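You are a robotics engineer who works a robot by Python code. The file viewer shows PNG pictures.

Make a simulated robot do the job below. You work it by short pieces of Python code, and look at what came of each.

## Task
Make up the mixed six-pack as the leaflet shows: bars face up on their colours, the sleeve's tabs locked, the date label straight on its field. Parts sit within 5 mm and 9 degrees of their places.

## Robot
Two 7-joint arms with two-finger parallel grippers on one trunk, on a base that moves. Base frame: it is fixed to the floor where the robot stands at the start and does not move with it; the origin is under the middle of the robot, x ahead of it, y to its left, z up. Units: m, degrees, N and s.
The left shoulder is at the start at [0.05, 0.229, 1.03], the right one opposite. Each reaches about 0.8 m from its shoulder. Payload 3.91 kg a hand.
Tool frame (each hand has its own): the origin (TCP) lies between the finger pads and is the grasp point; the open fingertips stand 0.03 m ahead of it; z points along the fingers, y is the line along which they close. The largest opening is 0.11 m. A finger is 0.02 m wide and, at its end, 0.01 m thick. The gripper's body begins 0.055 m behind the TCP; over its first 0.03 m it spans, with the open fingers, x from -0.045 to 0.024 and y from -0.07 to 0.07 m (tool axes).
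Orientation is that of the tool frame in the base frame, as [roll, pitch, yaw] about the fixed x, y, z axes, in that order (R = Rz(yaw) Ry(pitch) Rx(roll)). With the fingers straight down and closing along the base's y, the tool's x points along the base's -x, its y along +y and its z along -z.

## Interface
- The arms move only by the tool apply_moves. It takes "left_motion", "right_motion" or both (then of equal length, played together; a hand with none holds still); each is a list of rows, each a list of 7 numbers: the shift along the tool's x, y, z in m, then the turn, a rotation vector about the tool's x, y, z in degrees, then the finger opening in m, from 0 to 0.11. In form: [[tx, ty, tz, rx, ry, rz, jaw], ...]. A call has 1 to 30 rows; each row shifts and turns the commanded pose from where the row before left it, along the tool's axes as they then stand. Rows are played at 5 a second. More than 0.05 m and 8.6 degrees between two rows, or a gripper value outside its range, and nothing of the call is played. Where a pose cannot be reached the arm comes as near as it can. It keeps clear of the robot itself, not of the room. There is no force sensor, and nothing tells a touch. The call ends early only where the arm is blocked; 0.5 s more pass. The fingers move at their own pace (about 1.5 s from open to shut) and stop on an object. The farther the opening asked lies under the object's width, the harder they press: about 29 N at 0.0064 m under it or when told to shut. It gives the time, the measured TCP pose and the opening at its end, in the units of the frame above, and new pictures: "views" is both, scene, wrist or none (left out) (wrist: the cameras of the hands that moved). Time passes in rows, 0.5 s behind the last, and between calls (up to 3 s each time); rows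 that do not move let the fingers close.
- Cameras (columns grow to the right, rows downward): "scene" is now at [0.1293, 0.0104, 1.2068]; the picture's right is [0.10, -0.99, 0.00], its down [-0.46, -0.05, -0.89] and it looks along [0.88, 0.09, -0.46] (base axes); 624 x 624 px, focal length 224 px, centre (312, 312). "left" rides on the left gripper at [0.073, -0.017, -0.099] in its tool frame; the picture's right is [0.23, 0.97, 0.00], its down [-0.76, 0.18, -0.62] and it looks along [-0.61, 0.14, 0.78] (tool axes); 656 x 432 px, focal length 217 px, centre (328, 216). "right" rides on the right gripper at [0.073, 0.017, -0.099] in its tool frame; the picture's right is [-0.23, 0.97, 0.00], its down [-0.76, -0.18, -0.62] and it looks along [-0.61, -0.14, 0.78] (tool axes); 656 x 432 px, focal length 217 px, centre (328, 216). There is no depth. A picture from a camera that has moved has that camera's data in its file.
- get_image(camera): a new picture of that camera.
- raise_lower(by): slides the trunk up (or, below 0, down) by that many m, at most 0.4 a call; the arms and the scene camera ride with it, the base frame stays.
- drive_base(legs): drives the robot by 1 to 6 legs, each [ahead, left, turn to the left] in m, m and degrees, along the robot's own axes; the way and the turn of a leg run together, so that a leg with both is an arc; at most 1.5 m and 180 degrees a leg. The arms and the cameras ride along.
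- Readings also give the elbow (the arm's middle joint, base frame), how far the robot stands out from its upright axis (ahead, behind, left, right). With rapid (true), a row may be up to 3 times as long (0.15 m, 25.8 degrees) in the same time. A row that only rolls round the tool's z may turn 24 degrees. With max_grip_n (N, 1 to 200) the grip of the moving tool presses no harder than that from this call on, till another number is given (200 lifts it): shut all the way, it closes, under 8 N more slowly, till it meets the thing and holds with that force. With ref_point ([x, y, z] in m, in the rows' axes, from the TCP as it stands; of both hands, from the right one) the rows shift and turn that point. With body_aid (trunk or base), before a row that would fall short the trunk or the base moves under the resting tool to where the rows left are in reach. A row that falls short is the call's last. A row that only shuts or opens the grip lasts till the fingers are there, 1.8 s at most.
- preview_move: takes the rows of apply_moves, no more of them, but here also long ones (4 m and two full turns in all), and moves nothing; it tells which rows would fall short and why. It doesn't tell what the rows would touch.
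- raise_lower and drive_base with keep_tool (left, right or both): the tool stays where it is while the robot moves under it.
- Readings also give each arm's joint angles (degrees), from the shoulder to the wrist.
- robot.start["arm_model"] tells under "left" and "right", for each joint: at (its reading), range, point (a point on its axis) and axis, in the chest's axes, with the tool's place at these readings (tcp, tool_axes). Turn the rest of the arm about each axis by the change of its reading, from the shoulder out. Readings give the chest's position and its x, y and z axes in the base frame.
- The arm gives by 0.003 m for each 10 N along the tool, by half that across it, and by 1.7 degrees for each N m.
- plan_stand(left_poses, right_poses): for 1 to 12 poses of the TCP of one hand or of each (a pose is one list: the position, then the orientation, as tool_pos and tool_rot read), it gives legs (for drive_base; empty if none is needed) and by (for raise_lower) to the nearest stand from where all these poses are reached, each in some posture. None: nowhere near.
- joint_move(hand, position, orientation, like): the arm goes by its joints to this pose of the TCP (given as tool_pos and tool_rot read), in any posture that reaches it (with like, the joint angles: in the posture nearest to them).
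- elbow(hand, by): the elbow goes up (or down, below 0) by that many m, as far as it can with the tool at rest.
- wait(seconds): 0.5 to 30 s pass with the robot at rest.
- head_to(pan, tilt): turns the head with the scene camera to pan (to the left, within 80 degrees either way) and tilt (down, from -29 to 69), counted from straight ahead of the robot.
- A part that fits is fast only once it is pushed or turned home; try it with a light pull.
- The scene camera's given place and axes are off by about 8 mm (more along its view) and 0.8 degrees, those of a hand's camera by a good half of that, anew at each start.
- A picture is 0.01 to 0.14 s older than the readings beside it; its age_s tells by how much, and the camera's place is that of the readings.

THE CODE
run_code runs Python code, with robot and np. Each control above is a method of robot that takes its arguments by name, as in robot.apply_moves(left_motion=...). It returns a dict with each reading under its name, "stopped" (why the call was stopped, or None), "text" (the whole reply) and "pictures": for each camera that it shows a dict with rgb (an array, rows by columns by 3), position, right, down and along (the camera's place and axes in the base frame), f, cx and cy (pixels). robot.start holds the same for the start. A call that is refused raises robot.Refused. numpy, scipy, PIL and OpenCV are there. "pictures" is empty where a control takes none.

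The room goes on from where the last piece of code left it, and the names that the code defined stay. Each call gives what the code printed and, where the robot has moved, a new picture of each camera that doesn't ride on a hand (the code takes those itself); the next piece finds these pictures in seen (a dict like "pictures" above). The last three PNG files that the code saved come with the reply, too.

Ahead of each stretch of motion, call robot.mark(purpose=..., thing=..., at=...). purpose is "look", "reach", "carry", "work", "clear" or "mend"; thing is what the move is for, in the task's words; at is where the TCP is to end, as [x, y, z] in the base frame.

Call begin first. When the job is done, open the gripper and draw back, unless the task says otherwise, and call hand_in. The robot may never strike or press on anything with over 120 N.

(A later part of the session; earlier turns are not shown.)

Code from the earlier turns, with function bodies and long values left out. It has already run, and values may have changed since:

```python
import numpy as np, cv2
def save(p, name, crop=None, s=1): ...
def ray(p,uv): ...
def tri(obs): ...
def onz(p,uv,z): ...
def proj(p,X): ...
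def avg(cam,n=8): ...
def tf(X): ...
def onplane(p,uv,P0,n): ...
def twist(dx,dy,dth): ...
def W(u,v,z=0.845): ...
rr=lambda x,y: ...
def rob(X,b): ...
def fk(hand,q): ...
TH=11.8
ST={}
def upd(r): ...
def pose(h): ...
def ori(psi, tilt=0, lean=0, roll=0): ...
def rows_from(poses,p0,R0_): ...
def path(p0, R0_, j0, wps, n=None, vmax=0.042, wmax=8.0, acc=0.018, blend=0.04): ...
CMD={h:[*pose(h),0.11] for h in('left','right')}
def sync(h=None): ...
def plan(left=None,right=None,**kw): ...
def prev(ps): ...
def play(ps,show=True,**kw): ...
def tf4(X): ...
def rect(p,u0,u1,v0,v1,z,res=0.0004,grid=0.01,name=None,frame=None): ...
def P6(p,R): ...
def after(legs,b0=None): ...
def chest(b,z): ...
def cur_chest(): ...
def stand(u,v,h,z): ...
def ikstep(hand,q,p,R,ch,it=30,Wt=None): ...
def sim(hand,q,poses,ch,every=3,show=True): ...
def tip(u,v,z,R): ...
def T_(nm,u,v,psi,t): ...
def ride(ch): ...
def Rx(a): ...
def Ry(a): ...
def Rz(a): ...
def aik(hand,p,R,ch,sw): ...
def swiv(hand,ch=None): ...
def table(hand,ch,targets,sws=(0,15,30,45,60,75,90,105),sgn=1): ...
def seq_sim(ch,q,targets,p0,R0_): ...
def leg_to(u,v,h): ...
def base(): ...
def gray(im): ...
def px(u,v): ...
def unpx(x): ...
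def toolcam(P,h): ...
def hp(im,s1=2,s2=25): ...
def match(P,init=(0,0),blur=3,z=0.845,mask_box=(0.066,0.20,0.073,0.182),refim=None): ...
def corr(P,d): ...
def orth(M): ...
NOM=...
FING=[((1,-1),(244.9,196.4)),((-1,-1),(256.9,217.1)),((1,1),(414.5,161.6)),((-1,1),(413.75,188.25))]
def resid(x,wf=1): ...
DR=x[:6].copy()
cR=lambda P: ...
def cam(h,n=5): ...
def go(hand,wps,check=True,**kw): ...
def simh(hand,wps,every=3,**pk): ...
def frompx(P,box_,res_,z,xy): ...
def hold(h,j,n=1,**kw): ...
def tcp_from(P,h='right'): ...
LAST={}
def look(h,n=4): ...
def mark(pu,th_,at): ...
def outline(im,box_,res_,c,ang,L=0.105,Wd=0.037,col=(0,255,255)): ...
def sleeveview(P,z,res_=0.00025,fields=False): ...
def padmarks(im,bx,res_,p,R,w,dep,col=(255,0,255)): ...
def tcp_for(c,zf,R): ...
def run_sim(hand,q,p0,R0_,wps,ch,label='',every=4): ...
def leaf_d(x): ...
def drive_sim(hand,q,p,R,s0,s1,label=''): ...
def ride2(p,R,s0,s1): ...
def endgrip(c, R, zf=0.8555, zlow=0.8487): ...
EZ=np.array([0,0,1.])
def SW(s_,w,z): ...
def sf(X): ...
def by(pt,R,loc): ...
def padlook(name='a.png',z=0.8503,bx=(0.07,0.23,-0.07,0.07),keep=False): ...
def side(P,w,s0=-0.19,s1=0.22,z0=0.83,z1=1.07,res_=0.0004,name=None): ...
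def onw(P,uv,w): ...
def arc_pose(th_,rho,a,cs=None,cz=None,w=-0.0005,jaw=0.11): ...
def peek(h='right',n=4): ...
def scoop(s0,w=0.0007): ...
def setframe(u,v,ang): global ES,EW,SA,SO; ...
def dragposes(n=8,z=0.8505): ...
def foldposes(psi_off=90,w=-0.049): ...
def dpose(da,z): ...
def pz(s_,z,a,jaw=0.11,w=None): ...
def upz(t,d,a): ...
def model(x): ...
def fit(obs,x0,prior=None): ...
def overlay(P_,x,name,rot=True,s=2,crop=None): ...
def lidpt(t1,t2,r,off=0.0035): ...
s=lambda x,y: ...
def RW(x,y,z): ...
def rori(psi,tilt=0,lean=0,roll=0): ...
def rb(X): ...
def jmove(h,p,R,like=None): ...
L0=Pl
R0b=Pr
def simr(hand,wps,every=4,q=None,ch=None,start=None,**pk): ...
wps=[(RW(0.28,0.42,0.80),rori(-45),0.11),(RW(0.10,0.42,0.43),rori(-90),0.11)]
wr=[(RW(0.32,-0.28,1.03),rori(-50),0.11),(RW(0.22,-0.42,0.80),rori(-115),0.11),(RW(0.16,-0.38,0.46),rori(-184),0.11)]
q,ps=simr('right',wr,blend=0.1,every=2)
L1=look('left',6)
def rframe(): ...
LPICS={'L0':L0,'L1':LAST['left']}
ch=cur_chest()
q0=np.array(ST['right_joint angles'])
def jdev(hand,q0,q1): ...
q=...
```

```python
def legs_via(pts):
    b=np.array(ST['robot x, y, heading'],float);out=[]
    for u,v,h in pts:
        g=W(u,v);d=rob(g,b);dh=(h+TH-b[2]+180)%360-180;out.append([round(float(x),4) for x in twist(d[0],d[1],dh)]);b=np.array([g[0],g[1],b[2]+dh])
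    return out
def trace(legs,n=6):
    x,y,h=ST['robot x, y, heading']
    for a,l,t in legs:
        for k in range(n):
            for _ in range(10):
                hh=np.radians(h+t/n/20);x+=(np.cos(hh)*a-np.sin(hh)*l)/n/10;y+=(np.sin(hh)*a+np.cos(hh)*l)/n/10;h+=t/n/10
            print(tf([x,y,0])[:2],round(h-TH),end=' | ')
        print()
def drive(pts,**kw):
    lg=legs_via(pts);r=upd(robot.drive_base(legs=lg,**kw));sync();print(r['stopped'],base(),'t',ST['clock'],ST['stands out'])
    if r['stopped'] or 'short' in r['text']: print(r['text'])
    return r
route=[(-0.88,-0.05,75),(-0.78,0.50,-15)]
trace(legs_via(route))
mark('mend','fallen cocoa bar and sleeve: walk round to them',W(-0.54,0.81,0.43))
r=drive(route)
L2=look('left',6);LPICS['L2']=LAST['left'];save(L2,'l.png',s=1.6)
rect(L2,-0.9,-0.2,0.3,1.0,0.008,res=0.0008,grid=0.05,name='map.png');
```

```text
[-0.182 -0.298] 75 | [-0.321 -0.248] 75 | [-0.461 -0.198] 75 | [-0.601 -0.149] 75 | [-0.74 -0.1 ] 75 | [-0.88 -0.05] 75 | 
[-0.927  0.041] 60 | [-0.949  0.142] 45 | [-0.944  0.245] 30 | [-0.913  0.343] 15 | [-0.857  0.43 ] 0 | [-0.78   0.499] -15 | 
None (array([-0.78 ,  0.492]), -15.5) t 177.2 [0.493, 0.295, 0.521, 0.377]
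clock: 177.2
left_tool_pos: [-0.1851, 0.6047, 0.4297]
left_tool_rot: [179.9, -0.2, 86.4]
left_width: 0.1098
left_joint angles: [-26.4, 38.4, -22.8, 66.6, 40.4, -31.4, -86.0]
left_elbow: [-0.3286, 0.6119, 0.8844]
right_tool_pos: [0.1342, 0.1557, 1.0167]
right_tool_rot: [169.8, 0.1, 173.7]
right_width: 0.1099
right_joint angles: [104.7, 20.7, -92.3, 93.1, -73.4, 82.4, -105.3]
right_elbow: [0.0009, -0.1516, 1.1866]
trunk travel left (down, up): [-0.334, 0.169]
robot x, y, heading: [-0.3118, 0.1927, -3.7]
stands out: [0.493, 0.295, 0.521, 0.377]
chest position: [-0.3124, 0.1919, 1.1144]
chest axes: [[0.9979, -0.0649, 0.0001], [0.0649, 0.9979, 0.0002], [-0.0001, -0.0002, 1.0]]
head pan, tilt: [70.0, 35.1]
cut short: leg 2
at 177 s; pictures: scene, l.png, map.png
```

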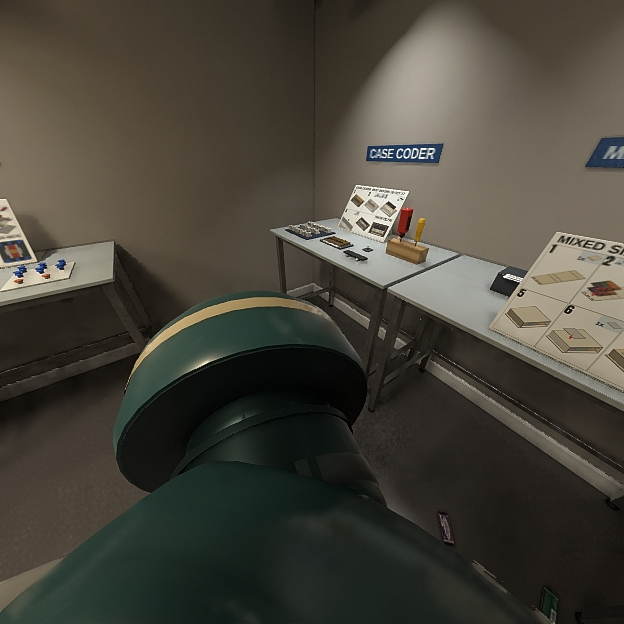

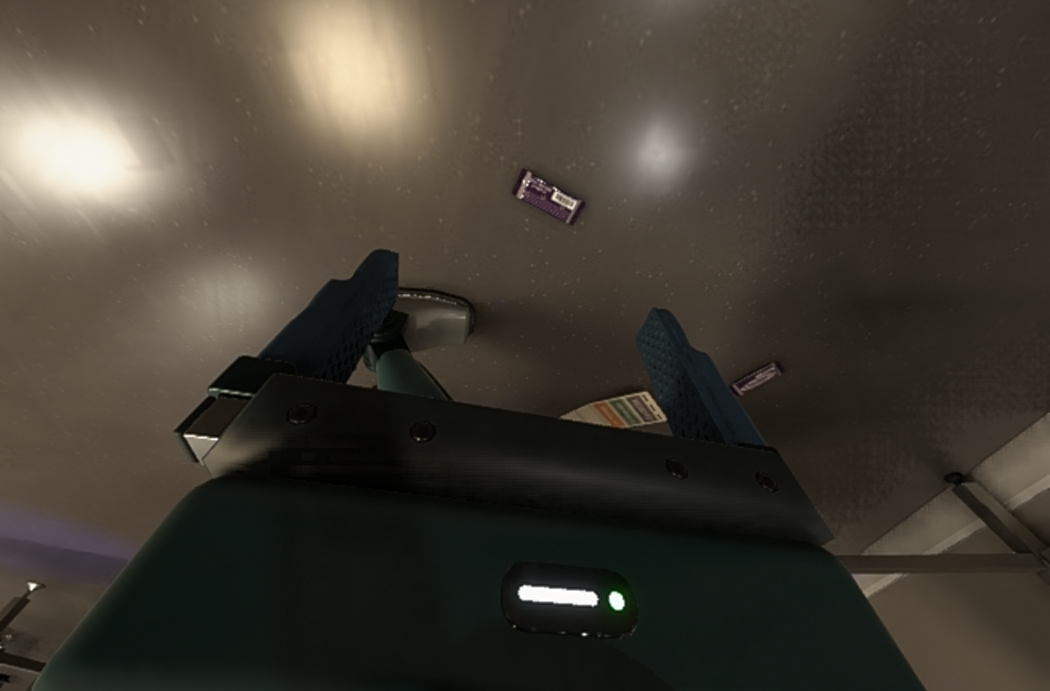

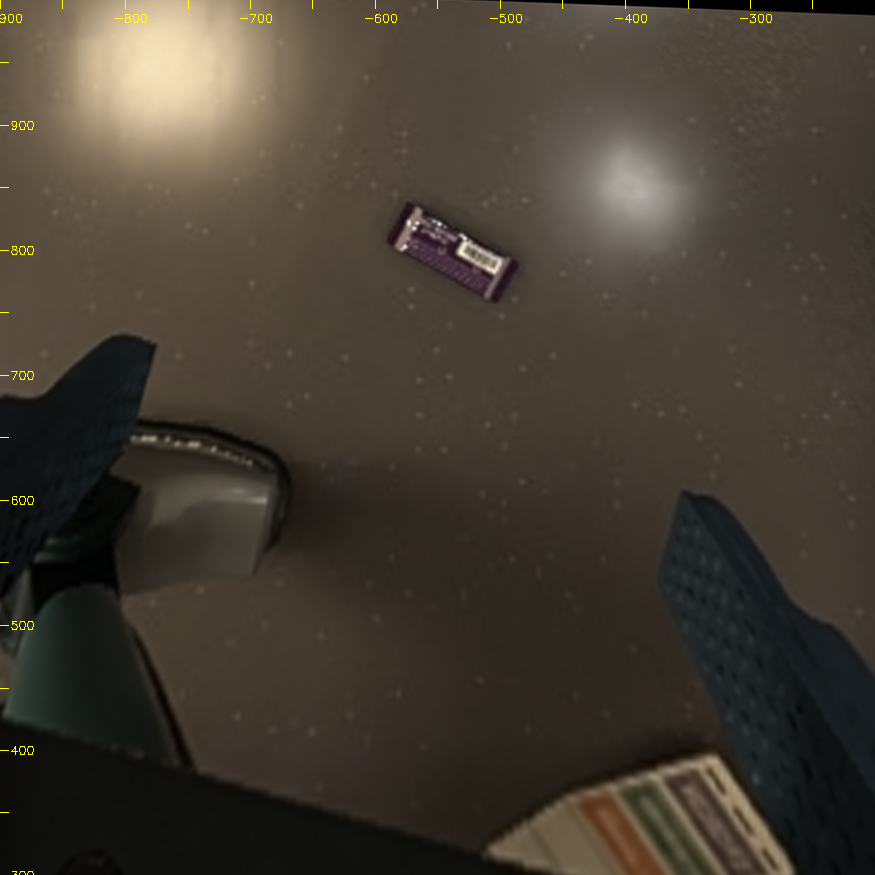

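```python
cA=np.array([-0.538,0.799]);aA=-27
mark('mend','fallen sleeve: right hand down to the side',RW(0.16,-0.38,0.52))
jmove('right',RW(0.16,-0.38,0.52),rori(-180),like=[-30,45,-20,93,-147,50,18])
mark('mend','fallen cocoa bar',W(*cA,0.032))
go('left',[(W(*cA,0.455),ori(aA),0.075)])
L3=look('left',6);LPICS['L3']=LAST['left']
r=upd(robot.raise_lower(by=-0.334));sync();print(r['text'])
L4=look('left',6);LPICS['L4']=LAST['left'];save(L4,'l.png',s=1.6)
R4=look('right',6);save(R4,'r.png',s=1.6)
rect(L4,-0.64,-0.44,0.72,0.88,0.010,res=0.00025,grid=0.01,name='map.png');
```

```text
right None [ 0.16  -0.381  0.519] [-31.0, 46.0, -19.0, 93.8, -147.2, 49.7, 21.1] elbow [-0.049 -0.448  0.914] t 182.1
left at [-0.5384  0.7999  0.4553] err mm [-0.4  0.9  0.3] deg 0.36 w 0.075 elbow [-0.767  0.817  0.839] [-27.9, 16.1, 5.1, 78.6, 21.1, -53.1, -21.4] t 184.8
clock: 188.9
left_tool_pos: [-0.1368, 0.5451, 0.1716]
left_tool_rot: [-179.7, -0.2, 164.8]
left_width: 0.075
left_joint angles: [-27.5, 15.7, 5.5, 77.8, 21.0, -52.8, -22.3]
left_elbow: [-0.3646, 0.5105, 0.5618]
left hand out of reach, approached as far as the arm can: row 1 (row 1: the arm would meet the robot's body; short by 0.05 m and 0.0 degrees)
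right_tool_pos: [-0.1764, -0.1972, 0.2347]
right_tool_rot: [180.0, -0.1, -3.7]
right_width: 0.1099
right_joint angles: [-31.0, 45.3, -18.5, 93.4, -147.3, 49.9, 20.3]
right_elbow: [-0.3893, -0.2477, 0.6342]
trunk travel left (down, up): [-0.05, 0.453]
robot x, y, heading: [-0.3117, 0.1929, -3.7]
stands out: [0.295, 0.295, 0.423, 0.515]
chest position: [-0.313, 0.1927, 0.832]
chest axes: [[0.9979, -0.0651, 0.0], [0.0651, 0.9979, 0.0], [0.0, 0.0, 1.0]]
head pan, tilt: [70.0, 35.1]
at 189 s; pictures: scene, l.png, r.png, map.png
```

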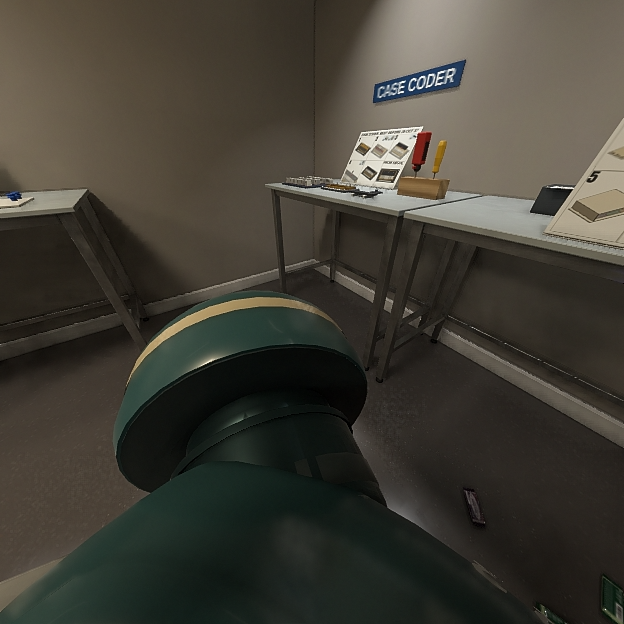

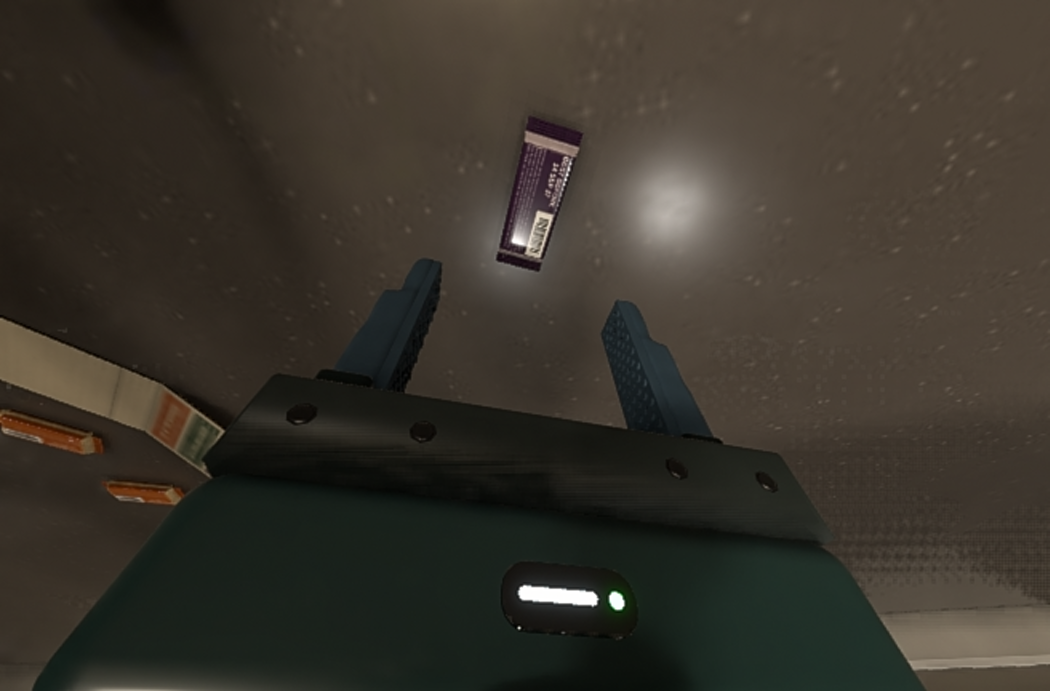

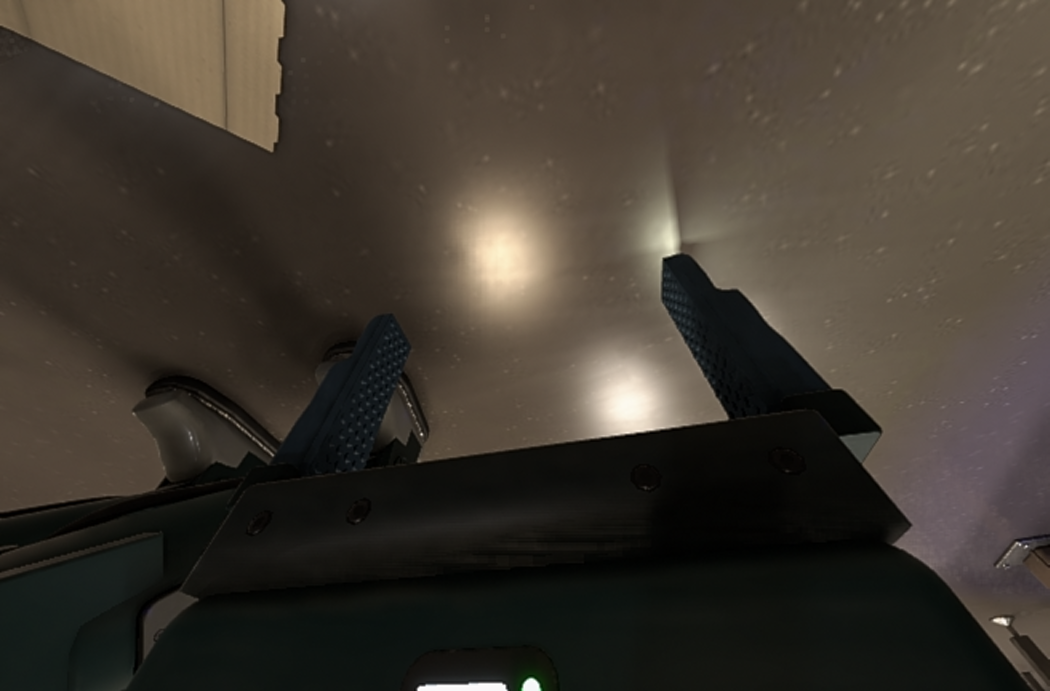

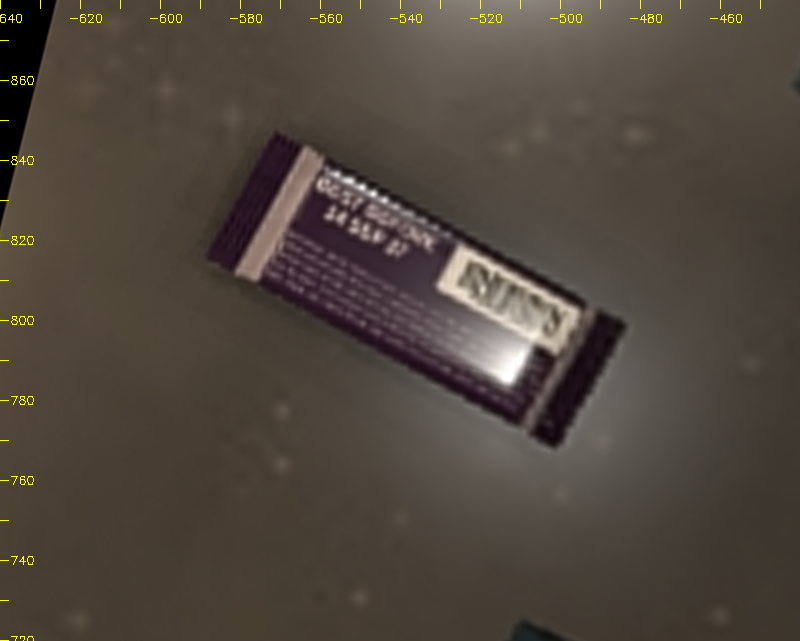

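```python
A=LPICS['L1']['rgb'];B=R4['rgb']
def zoom(a,x,y,r=24,s=10,g=1.0):
    c=np.clip(np.asarray(a)[y-r:y+r,x-r:x+r]*g,0,255).astype(np.uint8);c=cv2.resize(c,None,fx=s,fy=s,interpolation=cv2.INTER_CUBIC)
    for k in range(-r,r):
        if (x+k)%5==0: cv2.line(c,((k+r)*s,0),((k+r)*s,6),(255,255,0),1)
        if (x+k)%10==0: cv2.putText(c,str(x+k),((k+r)*s-12,18),0,0.4,(255,255,0),1)
        if (y+k)%5==0: cv2.line(c,(0,(k+r)*s),(6,(k+r)*s),(255,255,0),1)
        if (y+k)%10==0: cv2.putText(c,str(y+k),(8,(k+r)*s+4),0,0.4,(255,255,0),1)
    return c
B=R0b['rgb']
im=np.vstack([np.hstack([zoom(A,245,172,g=2.2),zoom(A,408,205,g=2.2)]),np.hstack([zoom(B,418,175,g=1.5),zoom(B,248,207,g=1.5)])])
save(im,'z.png')
print(prev(plan(left=[(W(-0.5365,0.8075,0.032),ori(-28),0.075)]))['text'][:0])
```

```text
left hand would fall short: row 5, 6 (row 5: the arm is stretched; short by 0.017 m and 0.0 degrees; the last pose is in reach with the trunk moved by -0.05 m; with body_aid the robot looks for a place from which the rows are in reach)
at 189 s; pictures: scene, z.png
```

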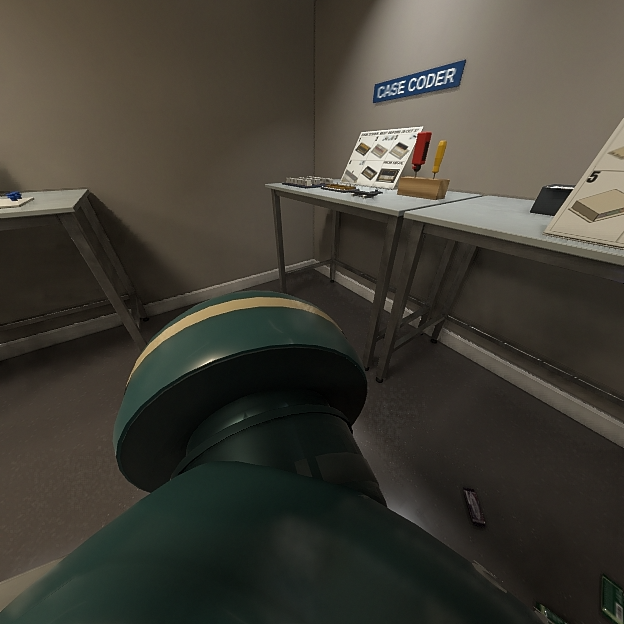

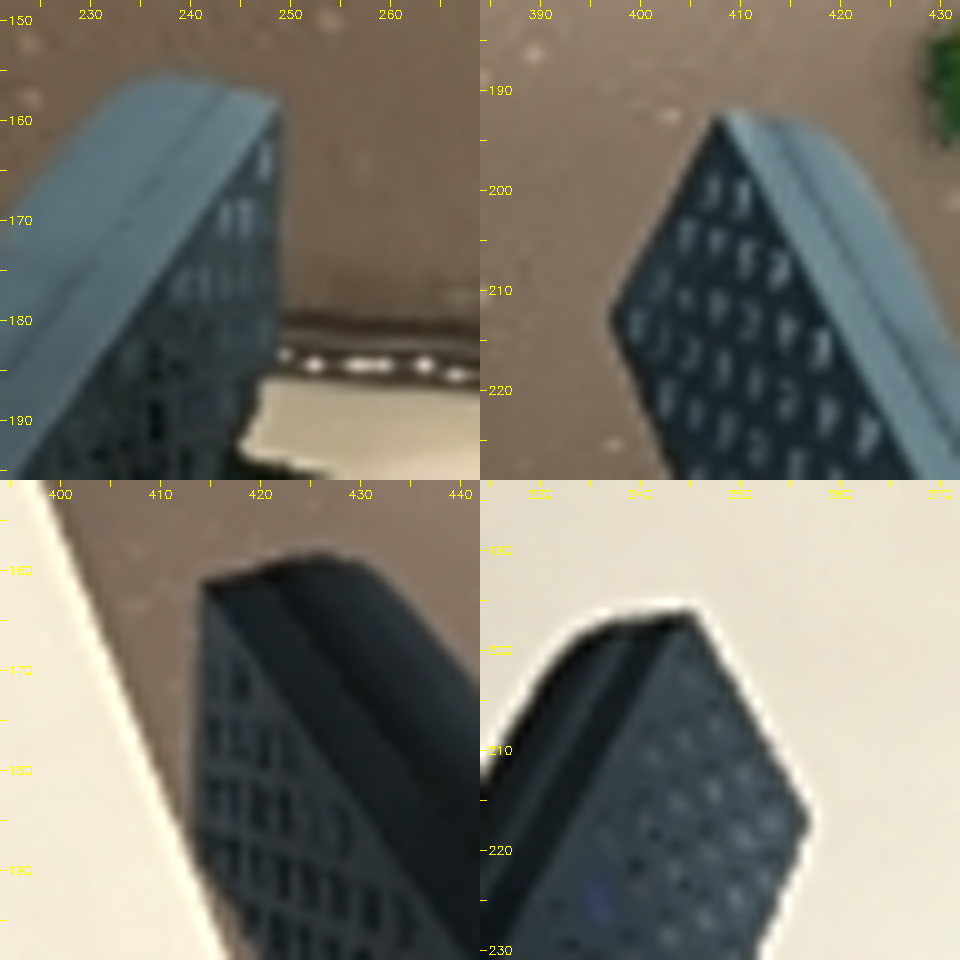

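```python
A=LPICS['L1']['rgb'];B=R0b['rgb']
sl=[(188,258),(264,269),(423,293),(478,301)];sr=[(162,326),(223,319),(404,298),(492,288)]
row1=np.hstack([zoom(A,x,y,r=14,s=9,g=4) for x,y in sl]);row2=np.hstack([zoom(R4['rgb'],x,y,r=14,s=9,g=5) for x,y in sr])
save(np.vstack([row1,row2]),'z.png')
ims=[]
for k in('L2','L3','L4'):
    c=proj(LPICS[k],W(-0.5365,0.805,0.008)).round().astype(int);print(k,c)
    ims.append(zoom(LPICS[k]['rgb'],c[0],c[1],r=32,s=7,g=1.8) if k!='L4' else cv2.resize(zoom(LPICS[k]['rgb'],c[0],c[1]+0,r=56,s=4,g=1.8),(448,448)))
save(np.hstack(ims),'z2.png')
```

```text
L2 [344 121]
L3 [332  88]
L4 [332 127]
at 189 s; pictures: z.png, z2.png
```

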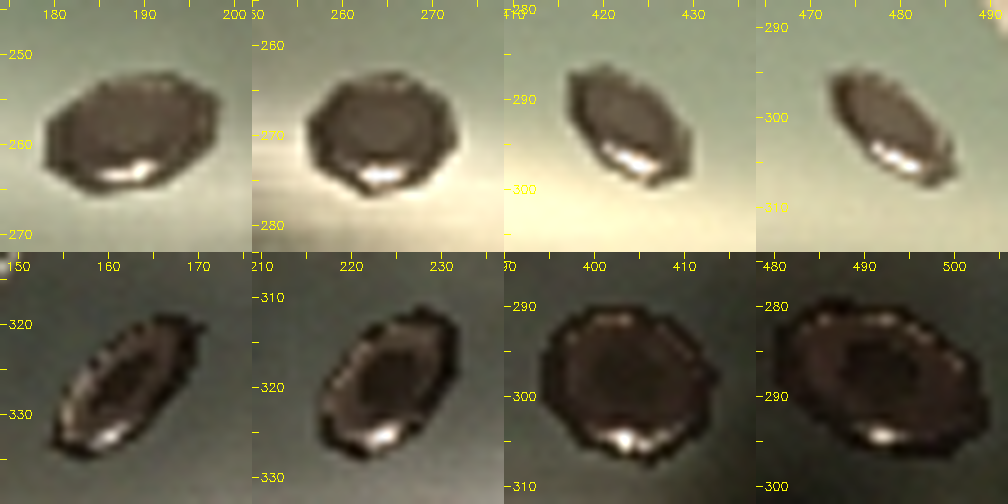

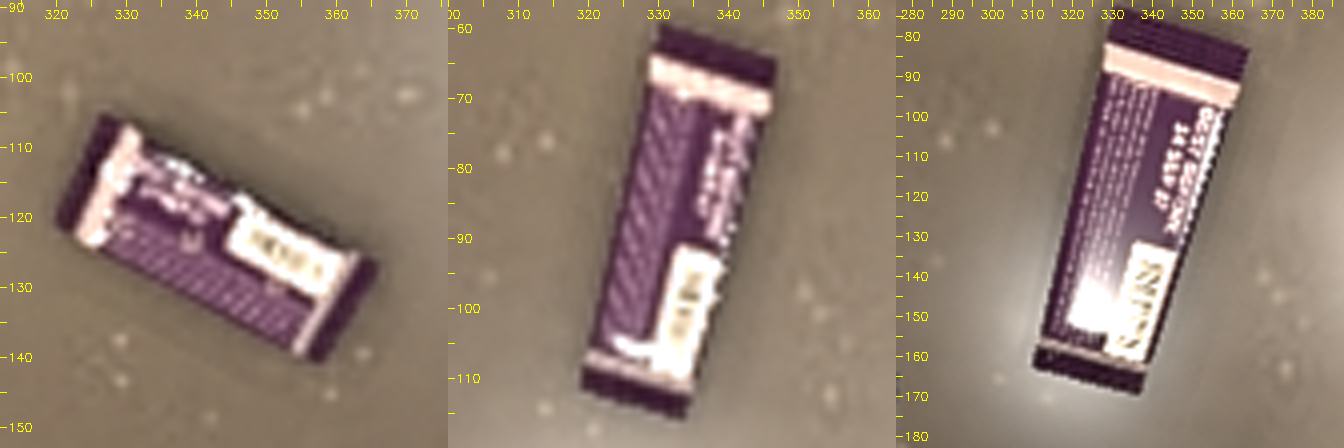

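```python
from scipy.optimize import least_squares
def toolP(h,d): return corr(dict(NOM[h]),d)
fl=[((1,-1),(249.1,158.3)),((-1,-1),(248.9,184.3)),((1,1),(407.7,192.4)),((-1,1),(397.0,212.7))]
sL=[(188.6,258.6),(264.3,269.6),(422.9,293.0),(479.1,301.0)];sR=[(162.2,326.9),(224.2,319.5),(403.6,298.6),(491.8,288.3)]
tracks={'L2':[(326.5,105.2),(319.8,120.8),(357.8,141.0),(366.0,126.5),(329.2,137.6),(329.4,143.3),(363.8,139.5),(359.2,145.3),(370,102.5)],
'L3':[(347.0,64.7),(330.3,59.3),(318.9,111.4),(333.7,115.7),(314.2,76.2),(307.8,78.0),(320.8,117.2),(313.7,114.3),(354.6,112.5)],
'L4':[(364.2,82.5),None,(310.2,162.0),(337.5,169.5),(300,103.2),(288.3,106),(313.8,170.6),(301.8,165.6),(373.6,163.6)]}
X0=np.array([onz(LPICS['L3'],uv,0.008 if i<4 else 0)[:2] for i,uv in enumerate(tracks['L3'])])
def resid(x):
    dl=x[:6];dr=x[6:12];sx,sz,y1,y2=x[12:16];zf=x[16];X=x[17:].reshape(-1,2);r=[]
    PL,PR=toolP('left',dl),toolP('right',dr)
    for (a,b),uv in fl: r+=list((proj(PL,[a*0.0095,b*0.055,0.0297])-uv)/0.4)
    for (a,b),uv in FING: r+=list((proj(PR,[a*0.0095,b*0.055,0.0297])-uv)/0.4)
    for y,ul,ur in zip((-y1,-y2,y2,y1),sL,sR):
        r+=list((proj(PL,[sx,y,sz])-ul)/0.4);r+=list((proj(PR,[sx,y,sz])-ur)/0.4)
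    for k,tr in tracks.items():
        Q=corr(LPICS[k],dl)
        for i,uv in enumerate(tr):
            if uv: r+=list((proj(Q,[*X[i],zf+(0.0078 if i<4 else 0)])-uv)/0.7)
    r+=list(dl[:3]/0.005)+list(dl[3:]/0.01)+list((dr-DR)[:3]/0.0007)+list((dr-DR)[3:]/0.003)+[zf/0.002]
    return np.array(r)
so=least_squares(resid,np.r_[np.zeros(6),DR,0.02,-0.06,0.05,0.025,0,X0.ravel()])
print(so.x[:6].round(4),so.x[6:12].round(4),so.x[12:17].round(4));print(so.fun.round(1))
print([tf4([*x,0])[:2] for x in so.x[17:].reshape(-1,2)[:4]])
```

```text
[-0.0006 -0.0008 -0.0044  0.0094 -0.0022 -0.0001] [-0.0001 -0.0071  0.0036 -0.0089 -0.0009 -0.0048] [ 0.0229 -0.0625  0.0451  0.0248 -0.001 ]
[-0.1  0.5 -0.2 -0.8  1.3 -0.1 -0.   1.2  0.2 -1.   0.4  0.6 -0.8 -0.1
 -0.2 -0.3  0.1  0.2 -0.3 -0.  -0.   0.2  0.4  0.3 -0.2 -0.7  0.4  0.
  0.3 -0.2 -0.2  0.1 -0.7 -0.5 -0.8  0.4 -0.7 -0.8 -0.3 -0.4 -0.4 -0.5
 -0.6 -0.4 -0.4 -0.5 -0.5 -0.4 -0.2 -0.4  1.3  0.1  0.5  0.5  0.7 -0.4
  1.2  0.1  1.  -0.   1.3 -0.2  0.6  0.2  1.  -0.2  0.7  0.4 -0.9  0.2
 -0.7  0.8 -0.9  0.2 -0.8  0.3 -0.8  0.5 -0.5  0.2 -0.7  0.5 -0.6 -0.1
 -0.1 -0.2 -0.9  0.9 -0.2 -0.   0.5  0.2  0.1  0.4 -0.7 -0.6 -0.5]
[array([-0.5771,  0.8473]), array([-0.5941,  0.8144]), array([-0.5054,  0.7667]), array([-0.4873,  0.7988])]
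at 189 s; pictures: none, as the robot has not moved
```

```python
DL=so.x[:6].copy();DR_new=so.x[6:12].copy()
def probe(h,poses):
    r=robot.preview_move(**{h+'_motion':rows_from([(p,R,CMD[h][2]) for p,R in poses],*CMD[h][:2])});return r['text']
p,R=CMD['left'][:2];fx,fy=rframe()[1:]
print('in',probe('left',[(p-fy*0.01*k,R) for k in range(1,16)]))
print('back',probe('left',[(p-fx*0.015*k,R) for k in range(1,16)]))
print('fwd',probe('left',[(p+fx*0.015*k,R) for k in range(1,12)]))
print('up',probe('left',[(p+EZ*0.02*k,R) for k in range(1,16)]))
print('down, in',probe('left',[(p-EZ*0.06,R)]+[(p-EZ*0.06-fy*0.01*k,R) for k in range(1,16)]))
p,R=CMD['right'][:2]
print('R in',probe('right',[(p+fy*0.01*k,R) for k in range(1,16)]))
print('R down in',probe('right',[(p-EZ*0.12,R)]+[(p-EZ*0.12+fy*0.01*k,R) for k in range(1,16)]))
print(rb(pose('left')[0]),rb(np.array(ST['left_elbow'])),rb(pose('right')[0]),rb(np.array(ST['right_elbow'])))
```

```text
in left hand would fall short: row 4, 5, 6, 7, 8, 9, 10, 11, 12, 13, 14, 15 (row 4: the arm would meet the robot's body; short by 0.01 m and 0.0 degrees; no clear posture reaches the last pose from here; it does with the base -0.2 m ahead and 0.0 to the left; with body_aid the robot looks for a place from which the rows are in reach)
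back every row is in reach
fwd every row is in reach
up every row is in reach
down, in left hand would fall short: row 5, 6, 7, 8, 9, 10, 11, 12, 13, 14, 15, 16 (row 5: the arm would meet the robot's body; short by 0.007 m and 0.0 degrees; no clear posture reaches the last pose from here; it does with the base 0.0 m ahead and -0.2 to the left; with body_aid the robot looks for a place from which the rows are in reach)
R in right hand would fall short: row 6, 7, 8, 9, 10, 11, 12, 13, 14, 15 (row 6: the arm would meet the robot's body; short by 0.01 m and 0.0 degrees; no clear posture reaches the last pose from here; it does with the base 0.0 m ahead and 0.1 to the left; with body_aid the robot looks for a place from which the rows are in reach)
R down in right hand would fall short: row 7, 8, 9, 10, 11, 12, 13, 14, 15, 16 (row 7: the arm would meet the robot's body; short by 0.01 m and 0.0 degrees; no clear posture reaches the last pose from here; it does with the base 0.0 m ahead and 0.1 to the left; with body_aid the robot looks for a place from which the rows are in reach)
[0.152 0.363 0.172] [-0.073  0.314  0.562] [ 0.16  -0.381  0.235] [-0.049 -0.445  0.634]
at 189 s; pictures: scene
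```

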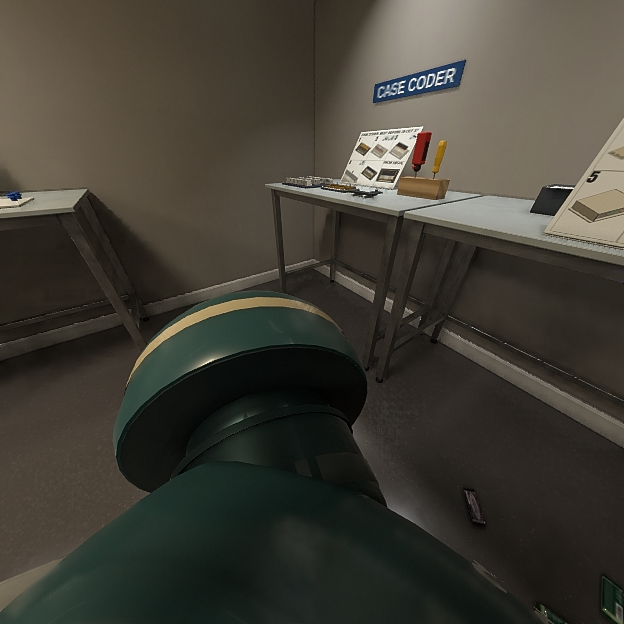

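```python
cA=np.array([-0.541,0.8068]);aA=-28.3
mark('mend','fallen cocoa bar',W(*cA,0.032))
go('left',[(W(*cA,0.10),ori(aA),0.075)])
r=upd(robot.raise_lower(by=-0.05));sync();print(r['stopped'],'short' in r['text'],ST['chest position'],ST['trunk travel left (down, up)'],ST['stands out'])
if 'short' in r['text']: print(r['text'])
L5=look('left',6);LPICS['L5']=LAST['left'];save(L5,'l.png',s=1.6)
bx=(-0.62,-0.46,0.74,0.87);im=rect(L5,*bx,0.008,res=0.0002,grid=0.01);outline(im,bx,0.0002,cA,aA,0.1035);save(im,'map.png');print(tf4(CMD['left'][0]))
```

```text
left at [-0.5393  0.8055  0.104 ] err mm [ 1.7 -1.3  4. ] deg 0.14 w 0.075 elbow [-0.711  0.798  0.538] [-16.8, 16.2, -0.7, 53.3, 24.9, -38.4, -27.2] t 190.1
None True [-0.3127, 0.1923, 0.8164] [-0.035, 0.468] [0.295, 0.295, 0.428, 0.515]
clock: 190.9
left_tool_pos: [-0.1404, 0.5494, 0.0868]
left_tool_rot: [179.7, -0.1, 163.6]
left_width: 0.075
left_joint angles: [-16.3, 16.6, -1.7, 52.3, 25.4, -37.7, -26.8]
left_elbow: [-0.3067, 0.5078, 0.5237]
left hand out of reach, approached as far as the arm can: row 1 (row 1: the arm would meet the robot's body; short by 0.034 m and 0.0 degrees)
right_tool_pos: [-0.1762, -0.1966, 0.2195]
right_tool_rot: [180.0, 0.0, -3.7]
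right_width: 0.1099
right_joint angles: [-31.1, 45.4, -18.4, 93.6, -147.3, 50.0, 20.4]
right_elbow: [-0.3892, -0.2499, 0.616]
trunk travel left (down, up): [-0.035, 0.468]
robot x, y, heading: [-0.3117, 0.1929, -3.7]
stands out: [0.295, 0.295, 0.428, 0.515]
chest position: [-0.3127, 0.1923, 0.8164]
chest axes: [[0.9979, -0.0651, 0.0], [0.0651, 0.9979, 0.0], [0.0, 0.0, 1.0]]
head pan, tilt: [70.0, 35.1]
[-0.5401  0.806   0.0849]
at 191 s; pictures: scene, l.png, map.png
```

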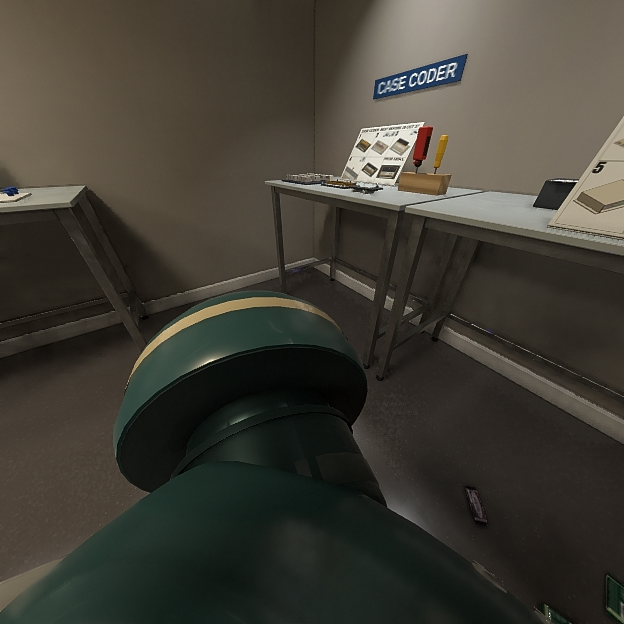

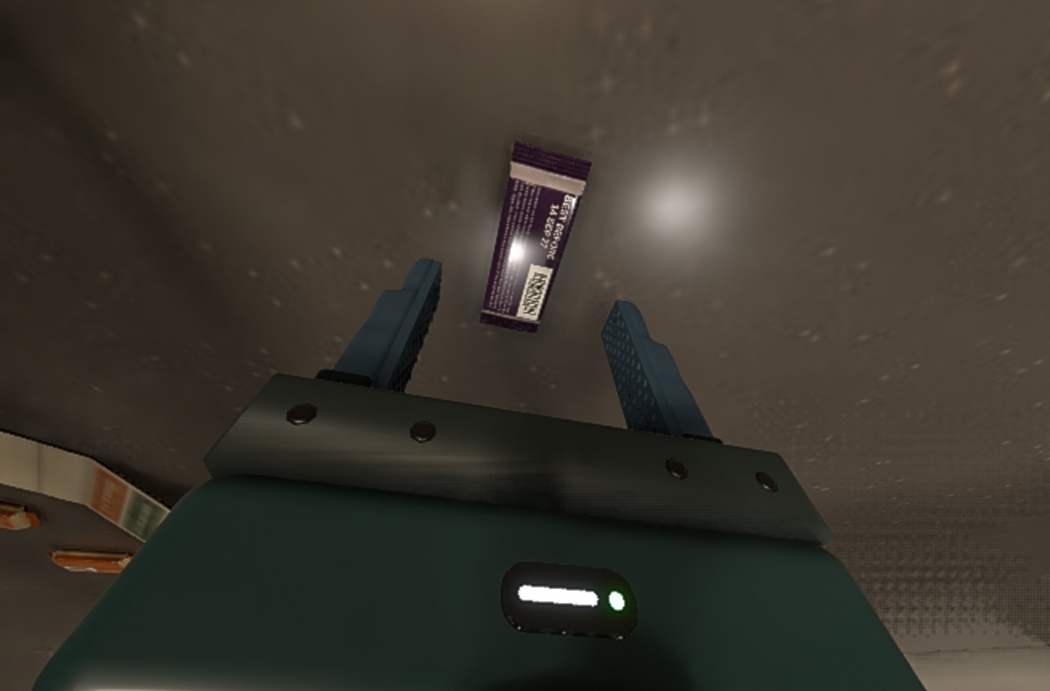

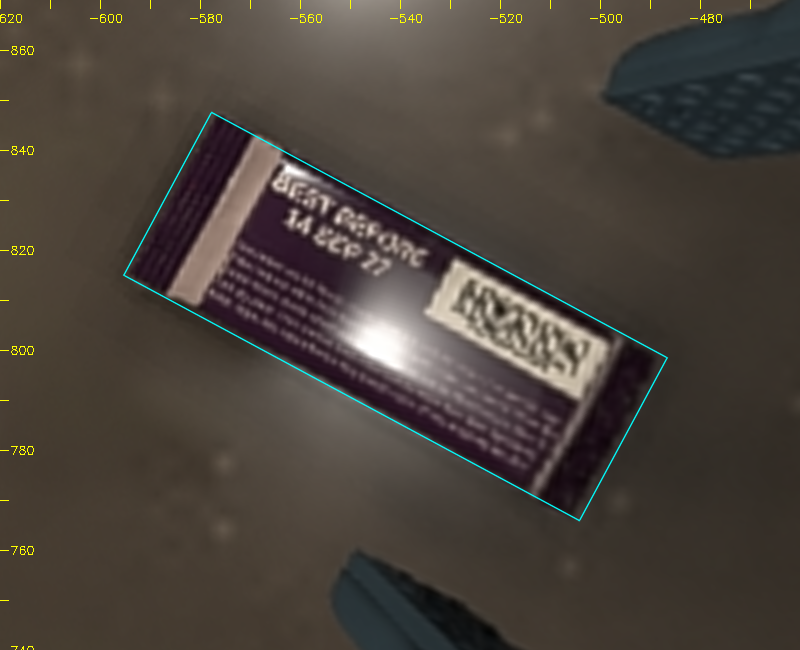

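```python
for ln in(0,-6,6,10):
    R=ori(aA,0,ln);p=by(W(*cA,0.003+0.018*abs(np.sin(np.radians(ln)))),R,[0,0,0.0297])
    print(ln,rb(p-0.19*R[:,2]),end=' ');prev(plan(left=[(p,R,0.075)]))
p,R=CMD['left'][:2]
print('in',probe('left',[(p-fy*0.005*k,R) for k in range(1,16)]))
p,R=CMD['right'][:2]
print('R in',probe('right',[(p+fy*0.005*k,R) for k in range(1,16)]))
print(robot.plan_stand(left_poses=[P6(W(*cA,0.032),ori(aA))]))
```

```text
0 [0.146 0.367 0.223] left hand would fall short: row 4 (row 4: the arm is stretched; short by 0.007 m and 0.0 degrees; no clear posture reaches the last pose from here; with body_aid the robot looks for a place from which the rows are in reach)
-6 [0.151 0.39  0.223] left hand would fall short: row 4 (row 4: the arm is stretched; short by 0.007 m and 1.0 degrees; no clear posture reaches the last pose from here; with body_aid the robot looks for a place from which the rows are in reach)
6 [0.141 0.345 0.223] every row is in reach
10 [0.137 0.33  0.222] every row is in reach
in left hand would fall short: row 9, 10, 11, 12, 13, 14, 15 (row 9: the arm would meet the robot's body; short by 0.005 m and 0.0 degrees; no clear posture reaches the last pose from here; it does with the base 0.071 m ahead and -0.071 to the left; with body_aid the robot looks for a place from which the rows are in reach)
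R in right hand would fall short: row 11, 12, 13, 14, 15 (row 11: the arm would meet the robot's body; short by 0.005 m and 0.0 degrees; no clear posture reaches the last pose from here; it does with the base 0.071 m ahead and 0.071 to the left; with body_aid the robot looks for a place from which the rows are in reach)
{'stopped': None, 'text': 'legs: None\nby: None', 'legs': None, 'by': None, 'pictures': {}}
at 191 s; pictures: scene
```

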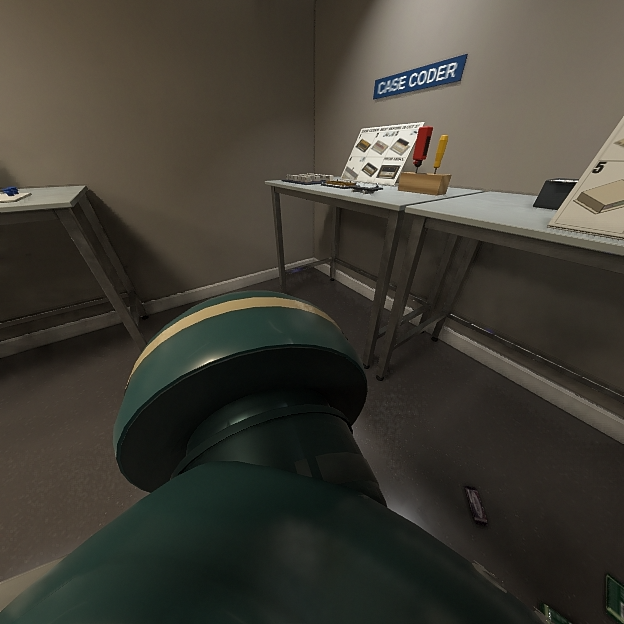

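```python
r=go('left',[(W(*cA,0.0325),ori(aA),0.06)],body_aid='trunk');print(r['text']);sync('right')
L6=look('left',6);save(L6,'l.png',s=1.6);print(tf4(CMD['left'][0]))
```

```text
clock: 193.3
left_tool_pos: [-0.1425, 0.5512, 0.0407]
left_tool_rot: [179.8, 0.0, 163.6]
left_width: 0.0598
left_joint angles: [-0.4, 16.5, -17.4, 20.3, 47.5, -21.3, -39.9]
left_elbow: [-0.226, 0.4994, 0.5158]
left hand out of reach, approached as far as the arm can: row 4 (row 4: the arm is stretched; short by 0.007 m and 0.0 degrees)
right_tool_pos: [-0.1761, -0.1963, 0.2191]
right_tool_rot: [180.0, 0.0, -3.7]
right_width: 0.1099
right_joint angles: [-31.2, 45.5, -18.3, 93.9, -147.3, 50.1, 20.5]
right_elbow: [-0.3879, -0.2481, 0.613]
left joints allow a turn about the tool's z of: [140.0, 0.0]
moved under the tool (ahead, left, up): [0.0, 0.0, 0.0]
trunk travel left (down, up): [-0.035, 0.468]
robot x, y, heading: [-0.3117, 0.1929, -3.7]
stands out: [0.295, 0.295, 0.429, 0.516]
chest position: [-0.3126, 0.1926, 0.8151]
chest axes: [[0.9979, -0.0651, 0.0], [0.0651, 0.9979, 0.0], [0.0, 0.0, 1.0]]
head pan, tilt: [70.0, 35.1]
STOP None
left at [-0.5407  0.8078  0.0407] err mm [0.3 1.  8.2] deg 0.22 w 0.0598 elbow [-0.633  0.774  0.516] [-0.4, 16.5, -17.4, 20.3, 47.5, -21.3, -39.9] t 193.3
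clock: 193.3
left_tool_pos: [-0.1425, 0.5512, 0.0407]
left_tool_rot: [179.8, 0.0, 163.6]
left_width: 0.0598
left_joint angles: [-0.4, 16.5, -17.4, 20.3, 47.5, -21.3, -39.9]
left_elbow: [-0.226, 0.4994, 0.5158]
left hand out of reach, approached as far as the arm can: row 4 (row 4: the arm is stretched; short by 0.007 m and 0.0 degrees)
right_tool_pos: [-0.1761, -0.1963, 0.2191]
right_tool_rot: [180.0, 0.0, -3.7]
right_width: 0.1099
right_joint angles: [-31.2, 45.5, -18.3, 93.9, -147.3, 50.1, 20.5]
right_elbow: [-0.3879, -0.2481, 0.613]
left joints allow a turn about the tool's z of: [140.0, 0.0]
moved under the tool (ahead, left, up): [0.0, 0.0, 0.0]
trunk travel left (down, up): [-0.035, 0.468]
robot x, y, heading: [-0.3117, 0.1929, -3.7]
stands out: [0.295, 0.295, 0.429, 0.516]
chest position: [-0.3126, 0.1926, 0.8151]
chest axes: [[0.9979, -0.0651, 0.0], [0.0651, 0.9979, 0.0], [0.0, 0.0, 1.0]]
head pan, tilt: [70.0, 35.1]
[-0.542   0.8074  0.0409]
at 193 s; pictures: scene, l.png
```

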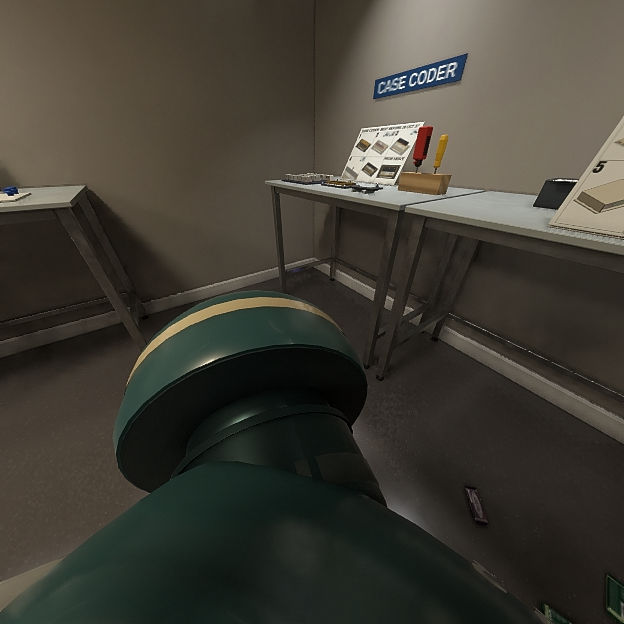

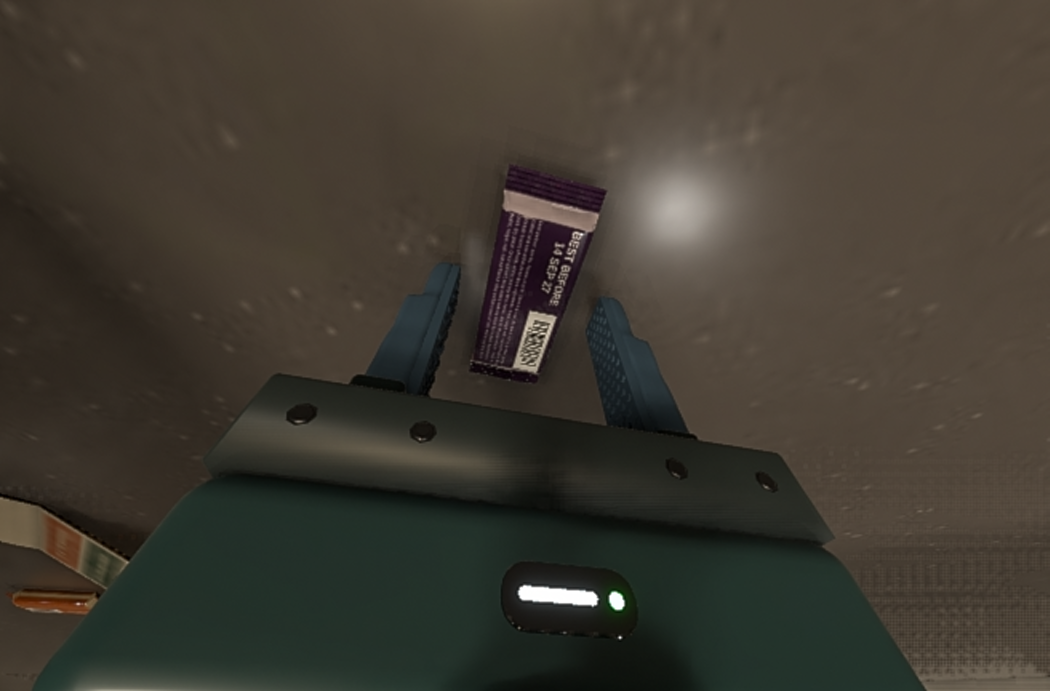

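```python
import re
def limit(h,start,d,n=24,step=0.01,R=None):
    R=CMD[h][1] if R is None else R
    pre=[(RW(0.16,-0.45 if h=='right' else 0.45,0.25),R),(RW(*start),R)]
    ps=pre+[(RW(*(np.array(start)+np.array(d)*step*k)),R) for k in range(1,n)]
    t=probe(h,ps);m=re.search(r'\(row (\d+): ([^;]*);',t)
    if not m: return None
    k=int(m.group(1))-2;return (np.array(start)+np.array(d)*step*k).round(3),m.group(2)[:32]
for z in(0.09,0.15,0.25,0.35):
    for x in(-0.1,0.0,0.08,0.16,0.24,0.32):
        print(z,x,limit('right',(x,-0.42 if x<0.2 else -0.38,z),(0,1,0)))
```

```text
0.09 -0.1 (array([-0.1 , -0.35,  0.09]), "the arm would meet the robot's b")
0.09 0.0 (array([ 0.  , -0.36,  0.09]), "the arm would meet the robot's b")
0.09 0.08 (array([ 0.08, -0.35,  0.09]), "the arm would meet the robot's b")
0.09 0.16 (array([ 0.16, -0.32,  0.09]), "the arm would meet the robot's b")
0.09 0.24 (array([ 0.24, -0.25,  0.09]), "the arm would meet the robot's b")
0.09 0.32 (array([ 0.32, -0.38,  0.09]), 'the arm is stretched')
0.15 -0.1 (array([-0.1 , -0.35,  0.15]), "the arm would meet the robot's b")
0.15 0.0 (array([ 0.  , -0.36,  0.15]), "the arm would meet the robot's b")
0.15 0.08 (array([ 0.08, -0.35,  0.15]), "the arm would meet the robot's b")
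0.15 0.16 (array([ 0.16, -0.32,  0.15]), "the arm would meet the robot's b")
0.15 0.24 (array([ 0.24, -0.25,  0.15]), "the arm would meet the robot's b")
0.15 0.32 None
0.25 -0.1 (array([-0.1 , -0.35,  0.25]), "the arm would meet the robot's b")
0.25 0.0 (array([ 0.  , -0.36,  0.25]), "the arm would meet the robot's b")
0.25 0.08 (array([ 0.08, -0.35,  0.25]), "the arm would meet the robot's b")
0.25 0.16 (array([ 0.16, -0.32,  0.25]), "the arm would meet the robot's b")
0.25 0.24 (array([ 0.24, -0.25,  0.25]), "the arm would meet the robot's b")
0.25 0.32 None
0.35 -0.1 (array([-0.1 , -0.36,  0.35]), "the arm would meet the robot's b")
0.35 0.0 (array([ 0.  , -0.36,  0.35]), "the arm would meet the robot's b")
0.35 0.08 (array([ 0.08, -0.35,  0.35]), "the arm would meet the robot's b")
0.35 0.16 (array([ 0.16, -0.32,  0.35]), "the arm would meet the robot's b")
0.35 0.24 (array([ 0.24, -0.25,  0.35]), "the arm would meet the robot's b")
0.35 0.32 None
at 193 s; pictures: scene
```

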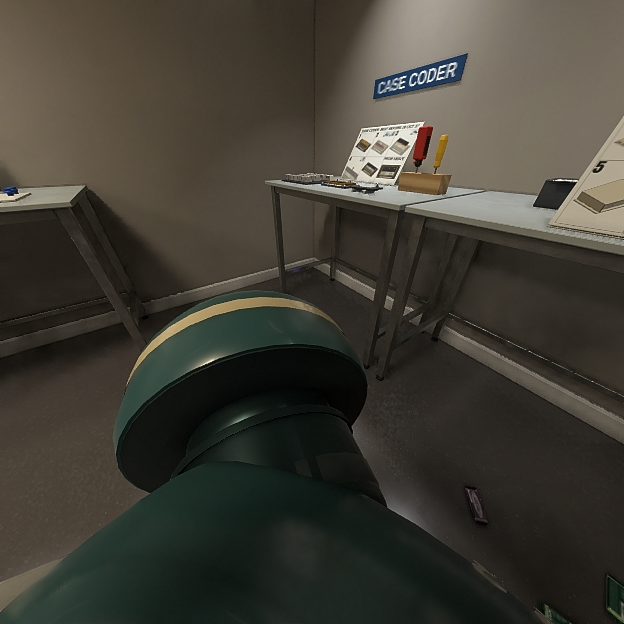

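```python
r=upd(robot.elbow(hand='left',by=0.03));print(r['stopped'],rb(np.array(ST['left_elbow'])),ST['left_joint angles'],rb(pose('left')[0]));
if 'short' in r['text']: print(r['text'][-600:])
r=upd(robot.raise_lower(by=-0.008));sync();print(r['stopped'],'short' in r['text'],ST['chest position'],tf4(pose('left')[0]),rb(np.array(ST['left_elbow'])))
L6=look('left',6);save(L6,'l.png',s=1.6);print(tf4(CMD['left'][0]))
```

```text
None [0.077 0.327 0.52 ] [2.7, 20.8, -49.1, 20.2, 69.5, -16.5, -30.9] [0.146 0.367 0.04 ]
None False [-0.3117, 0.1919, 0.807] [-0.5414  0.8087  0.0318] [0.077 0.325 0.515]
[-0.5418  0.8073  0.0313]
at 195 s; pictures: scene, l.png
```

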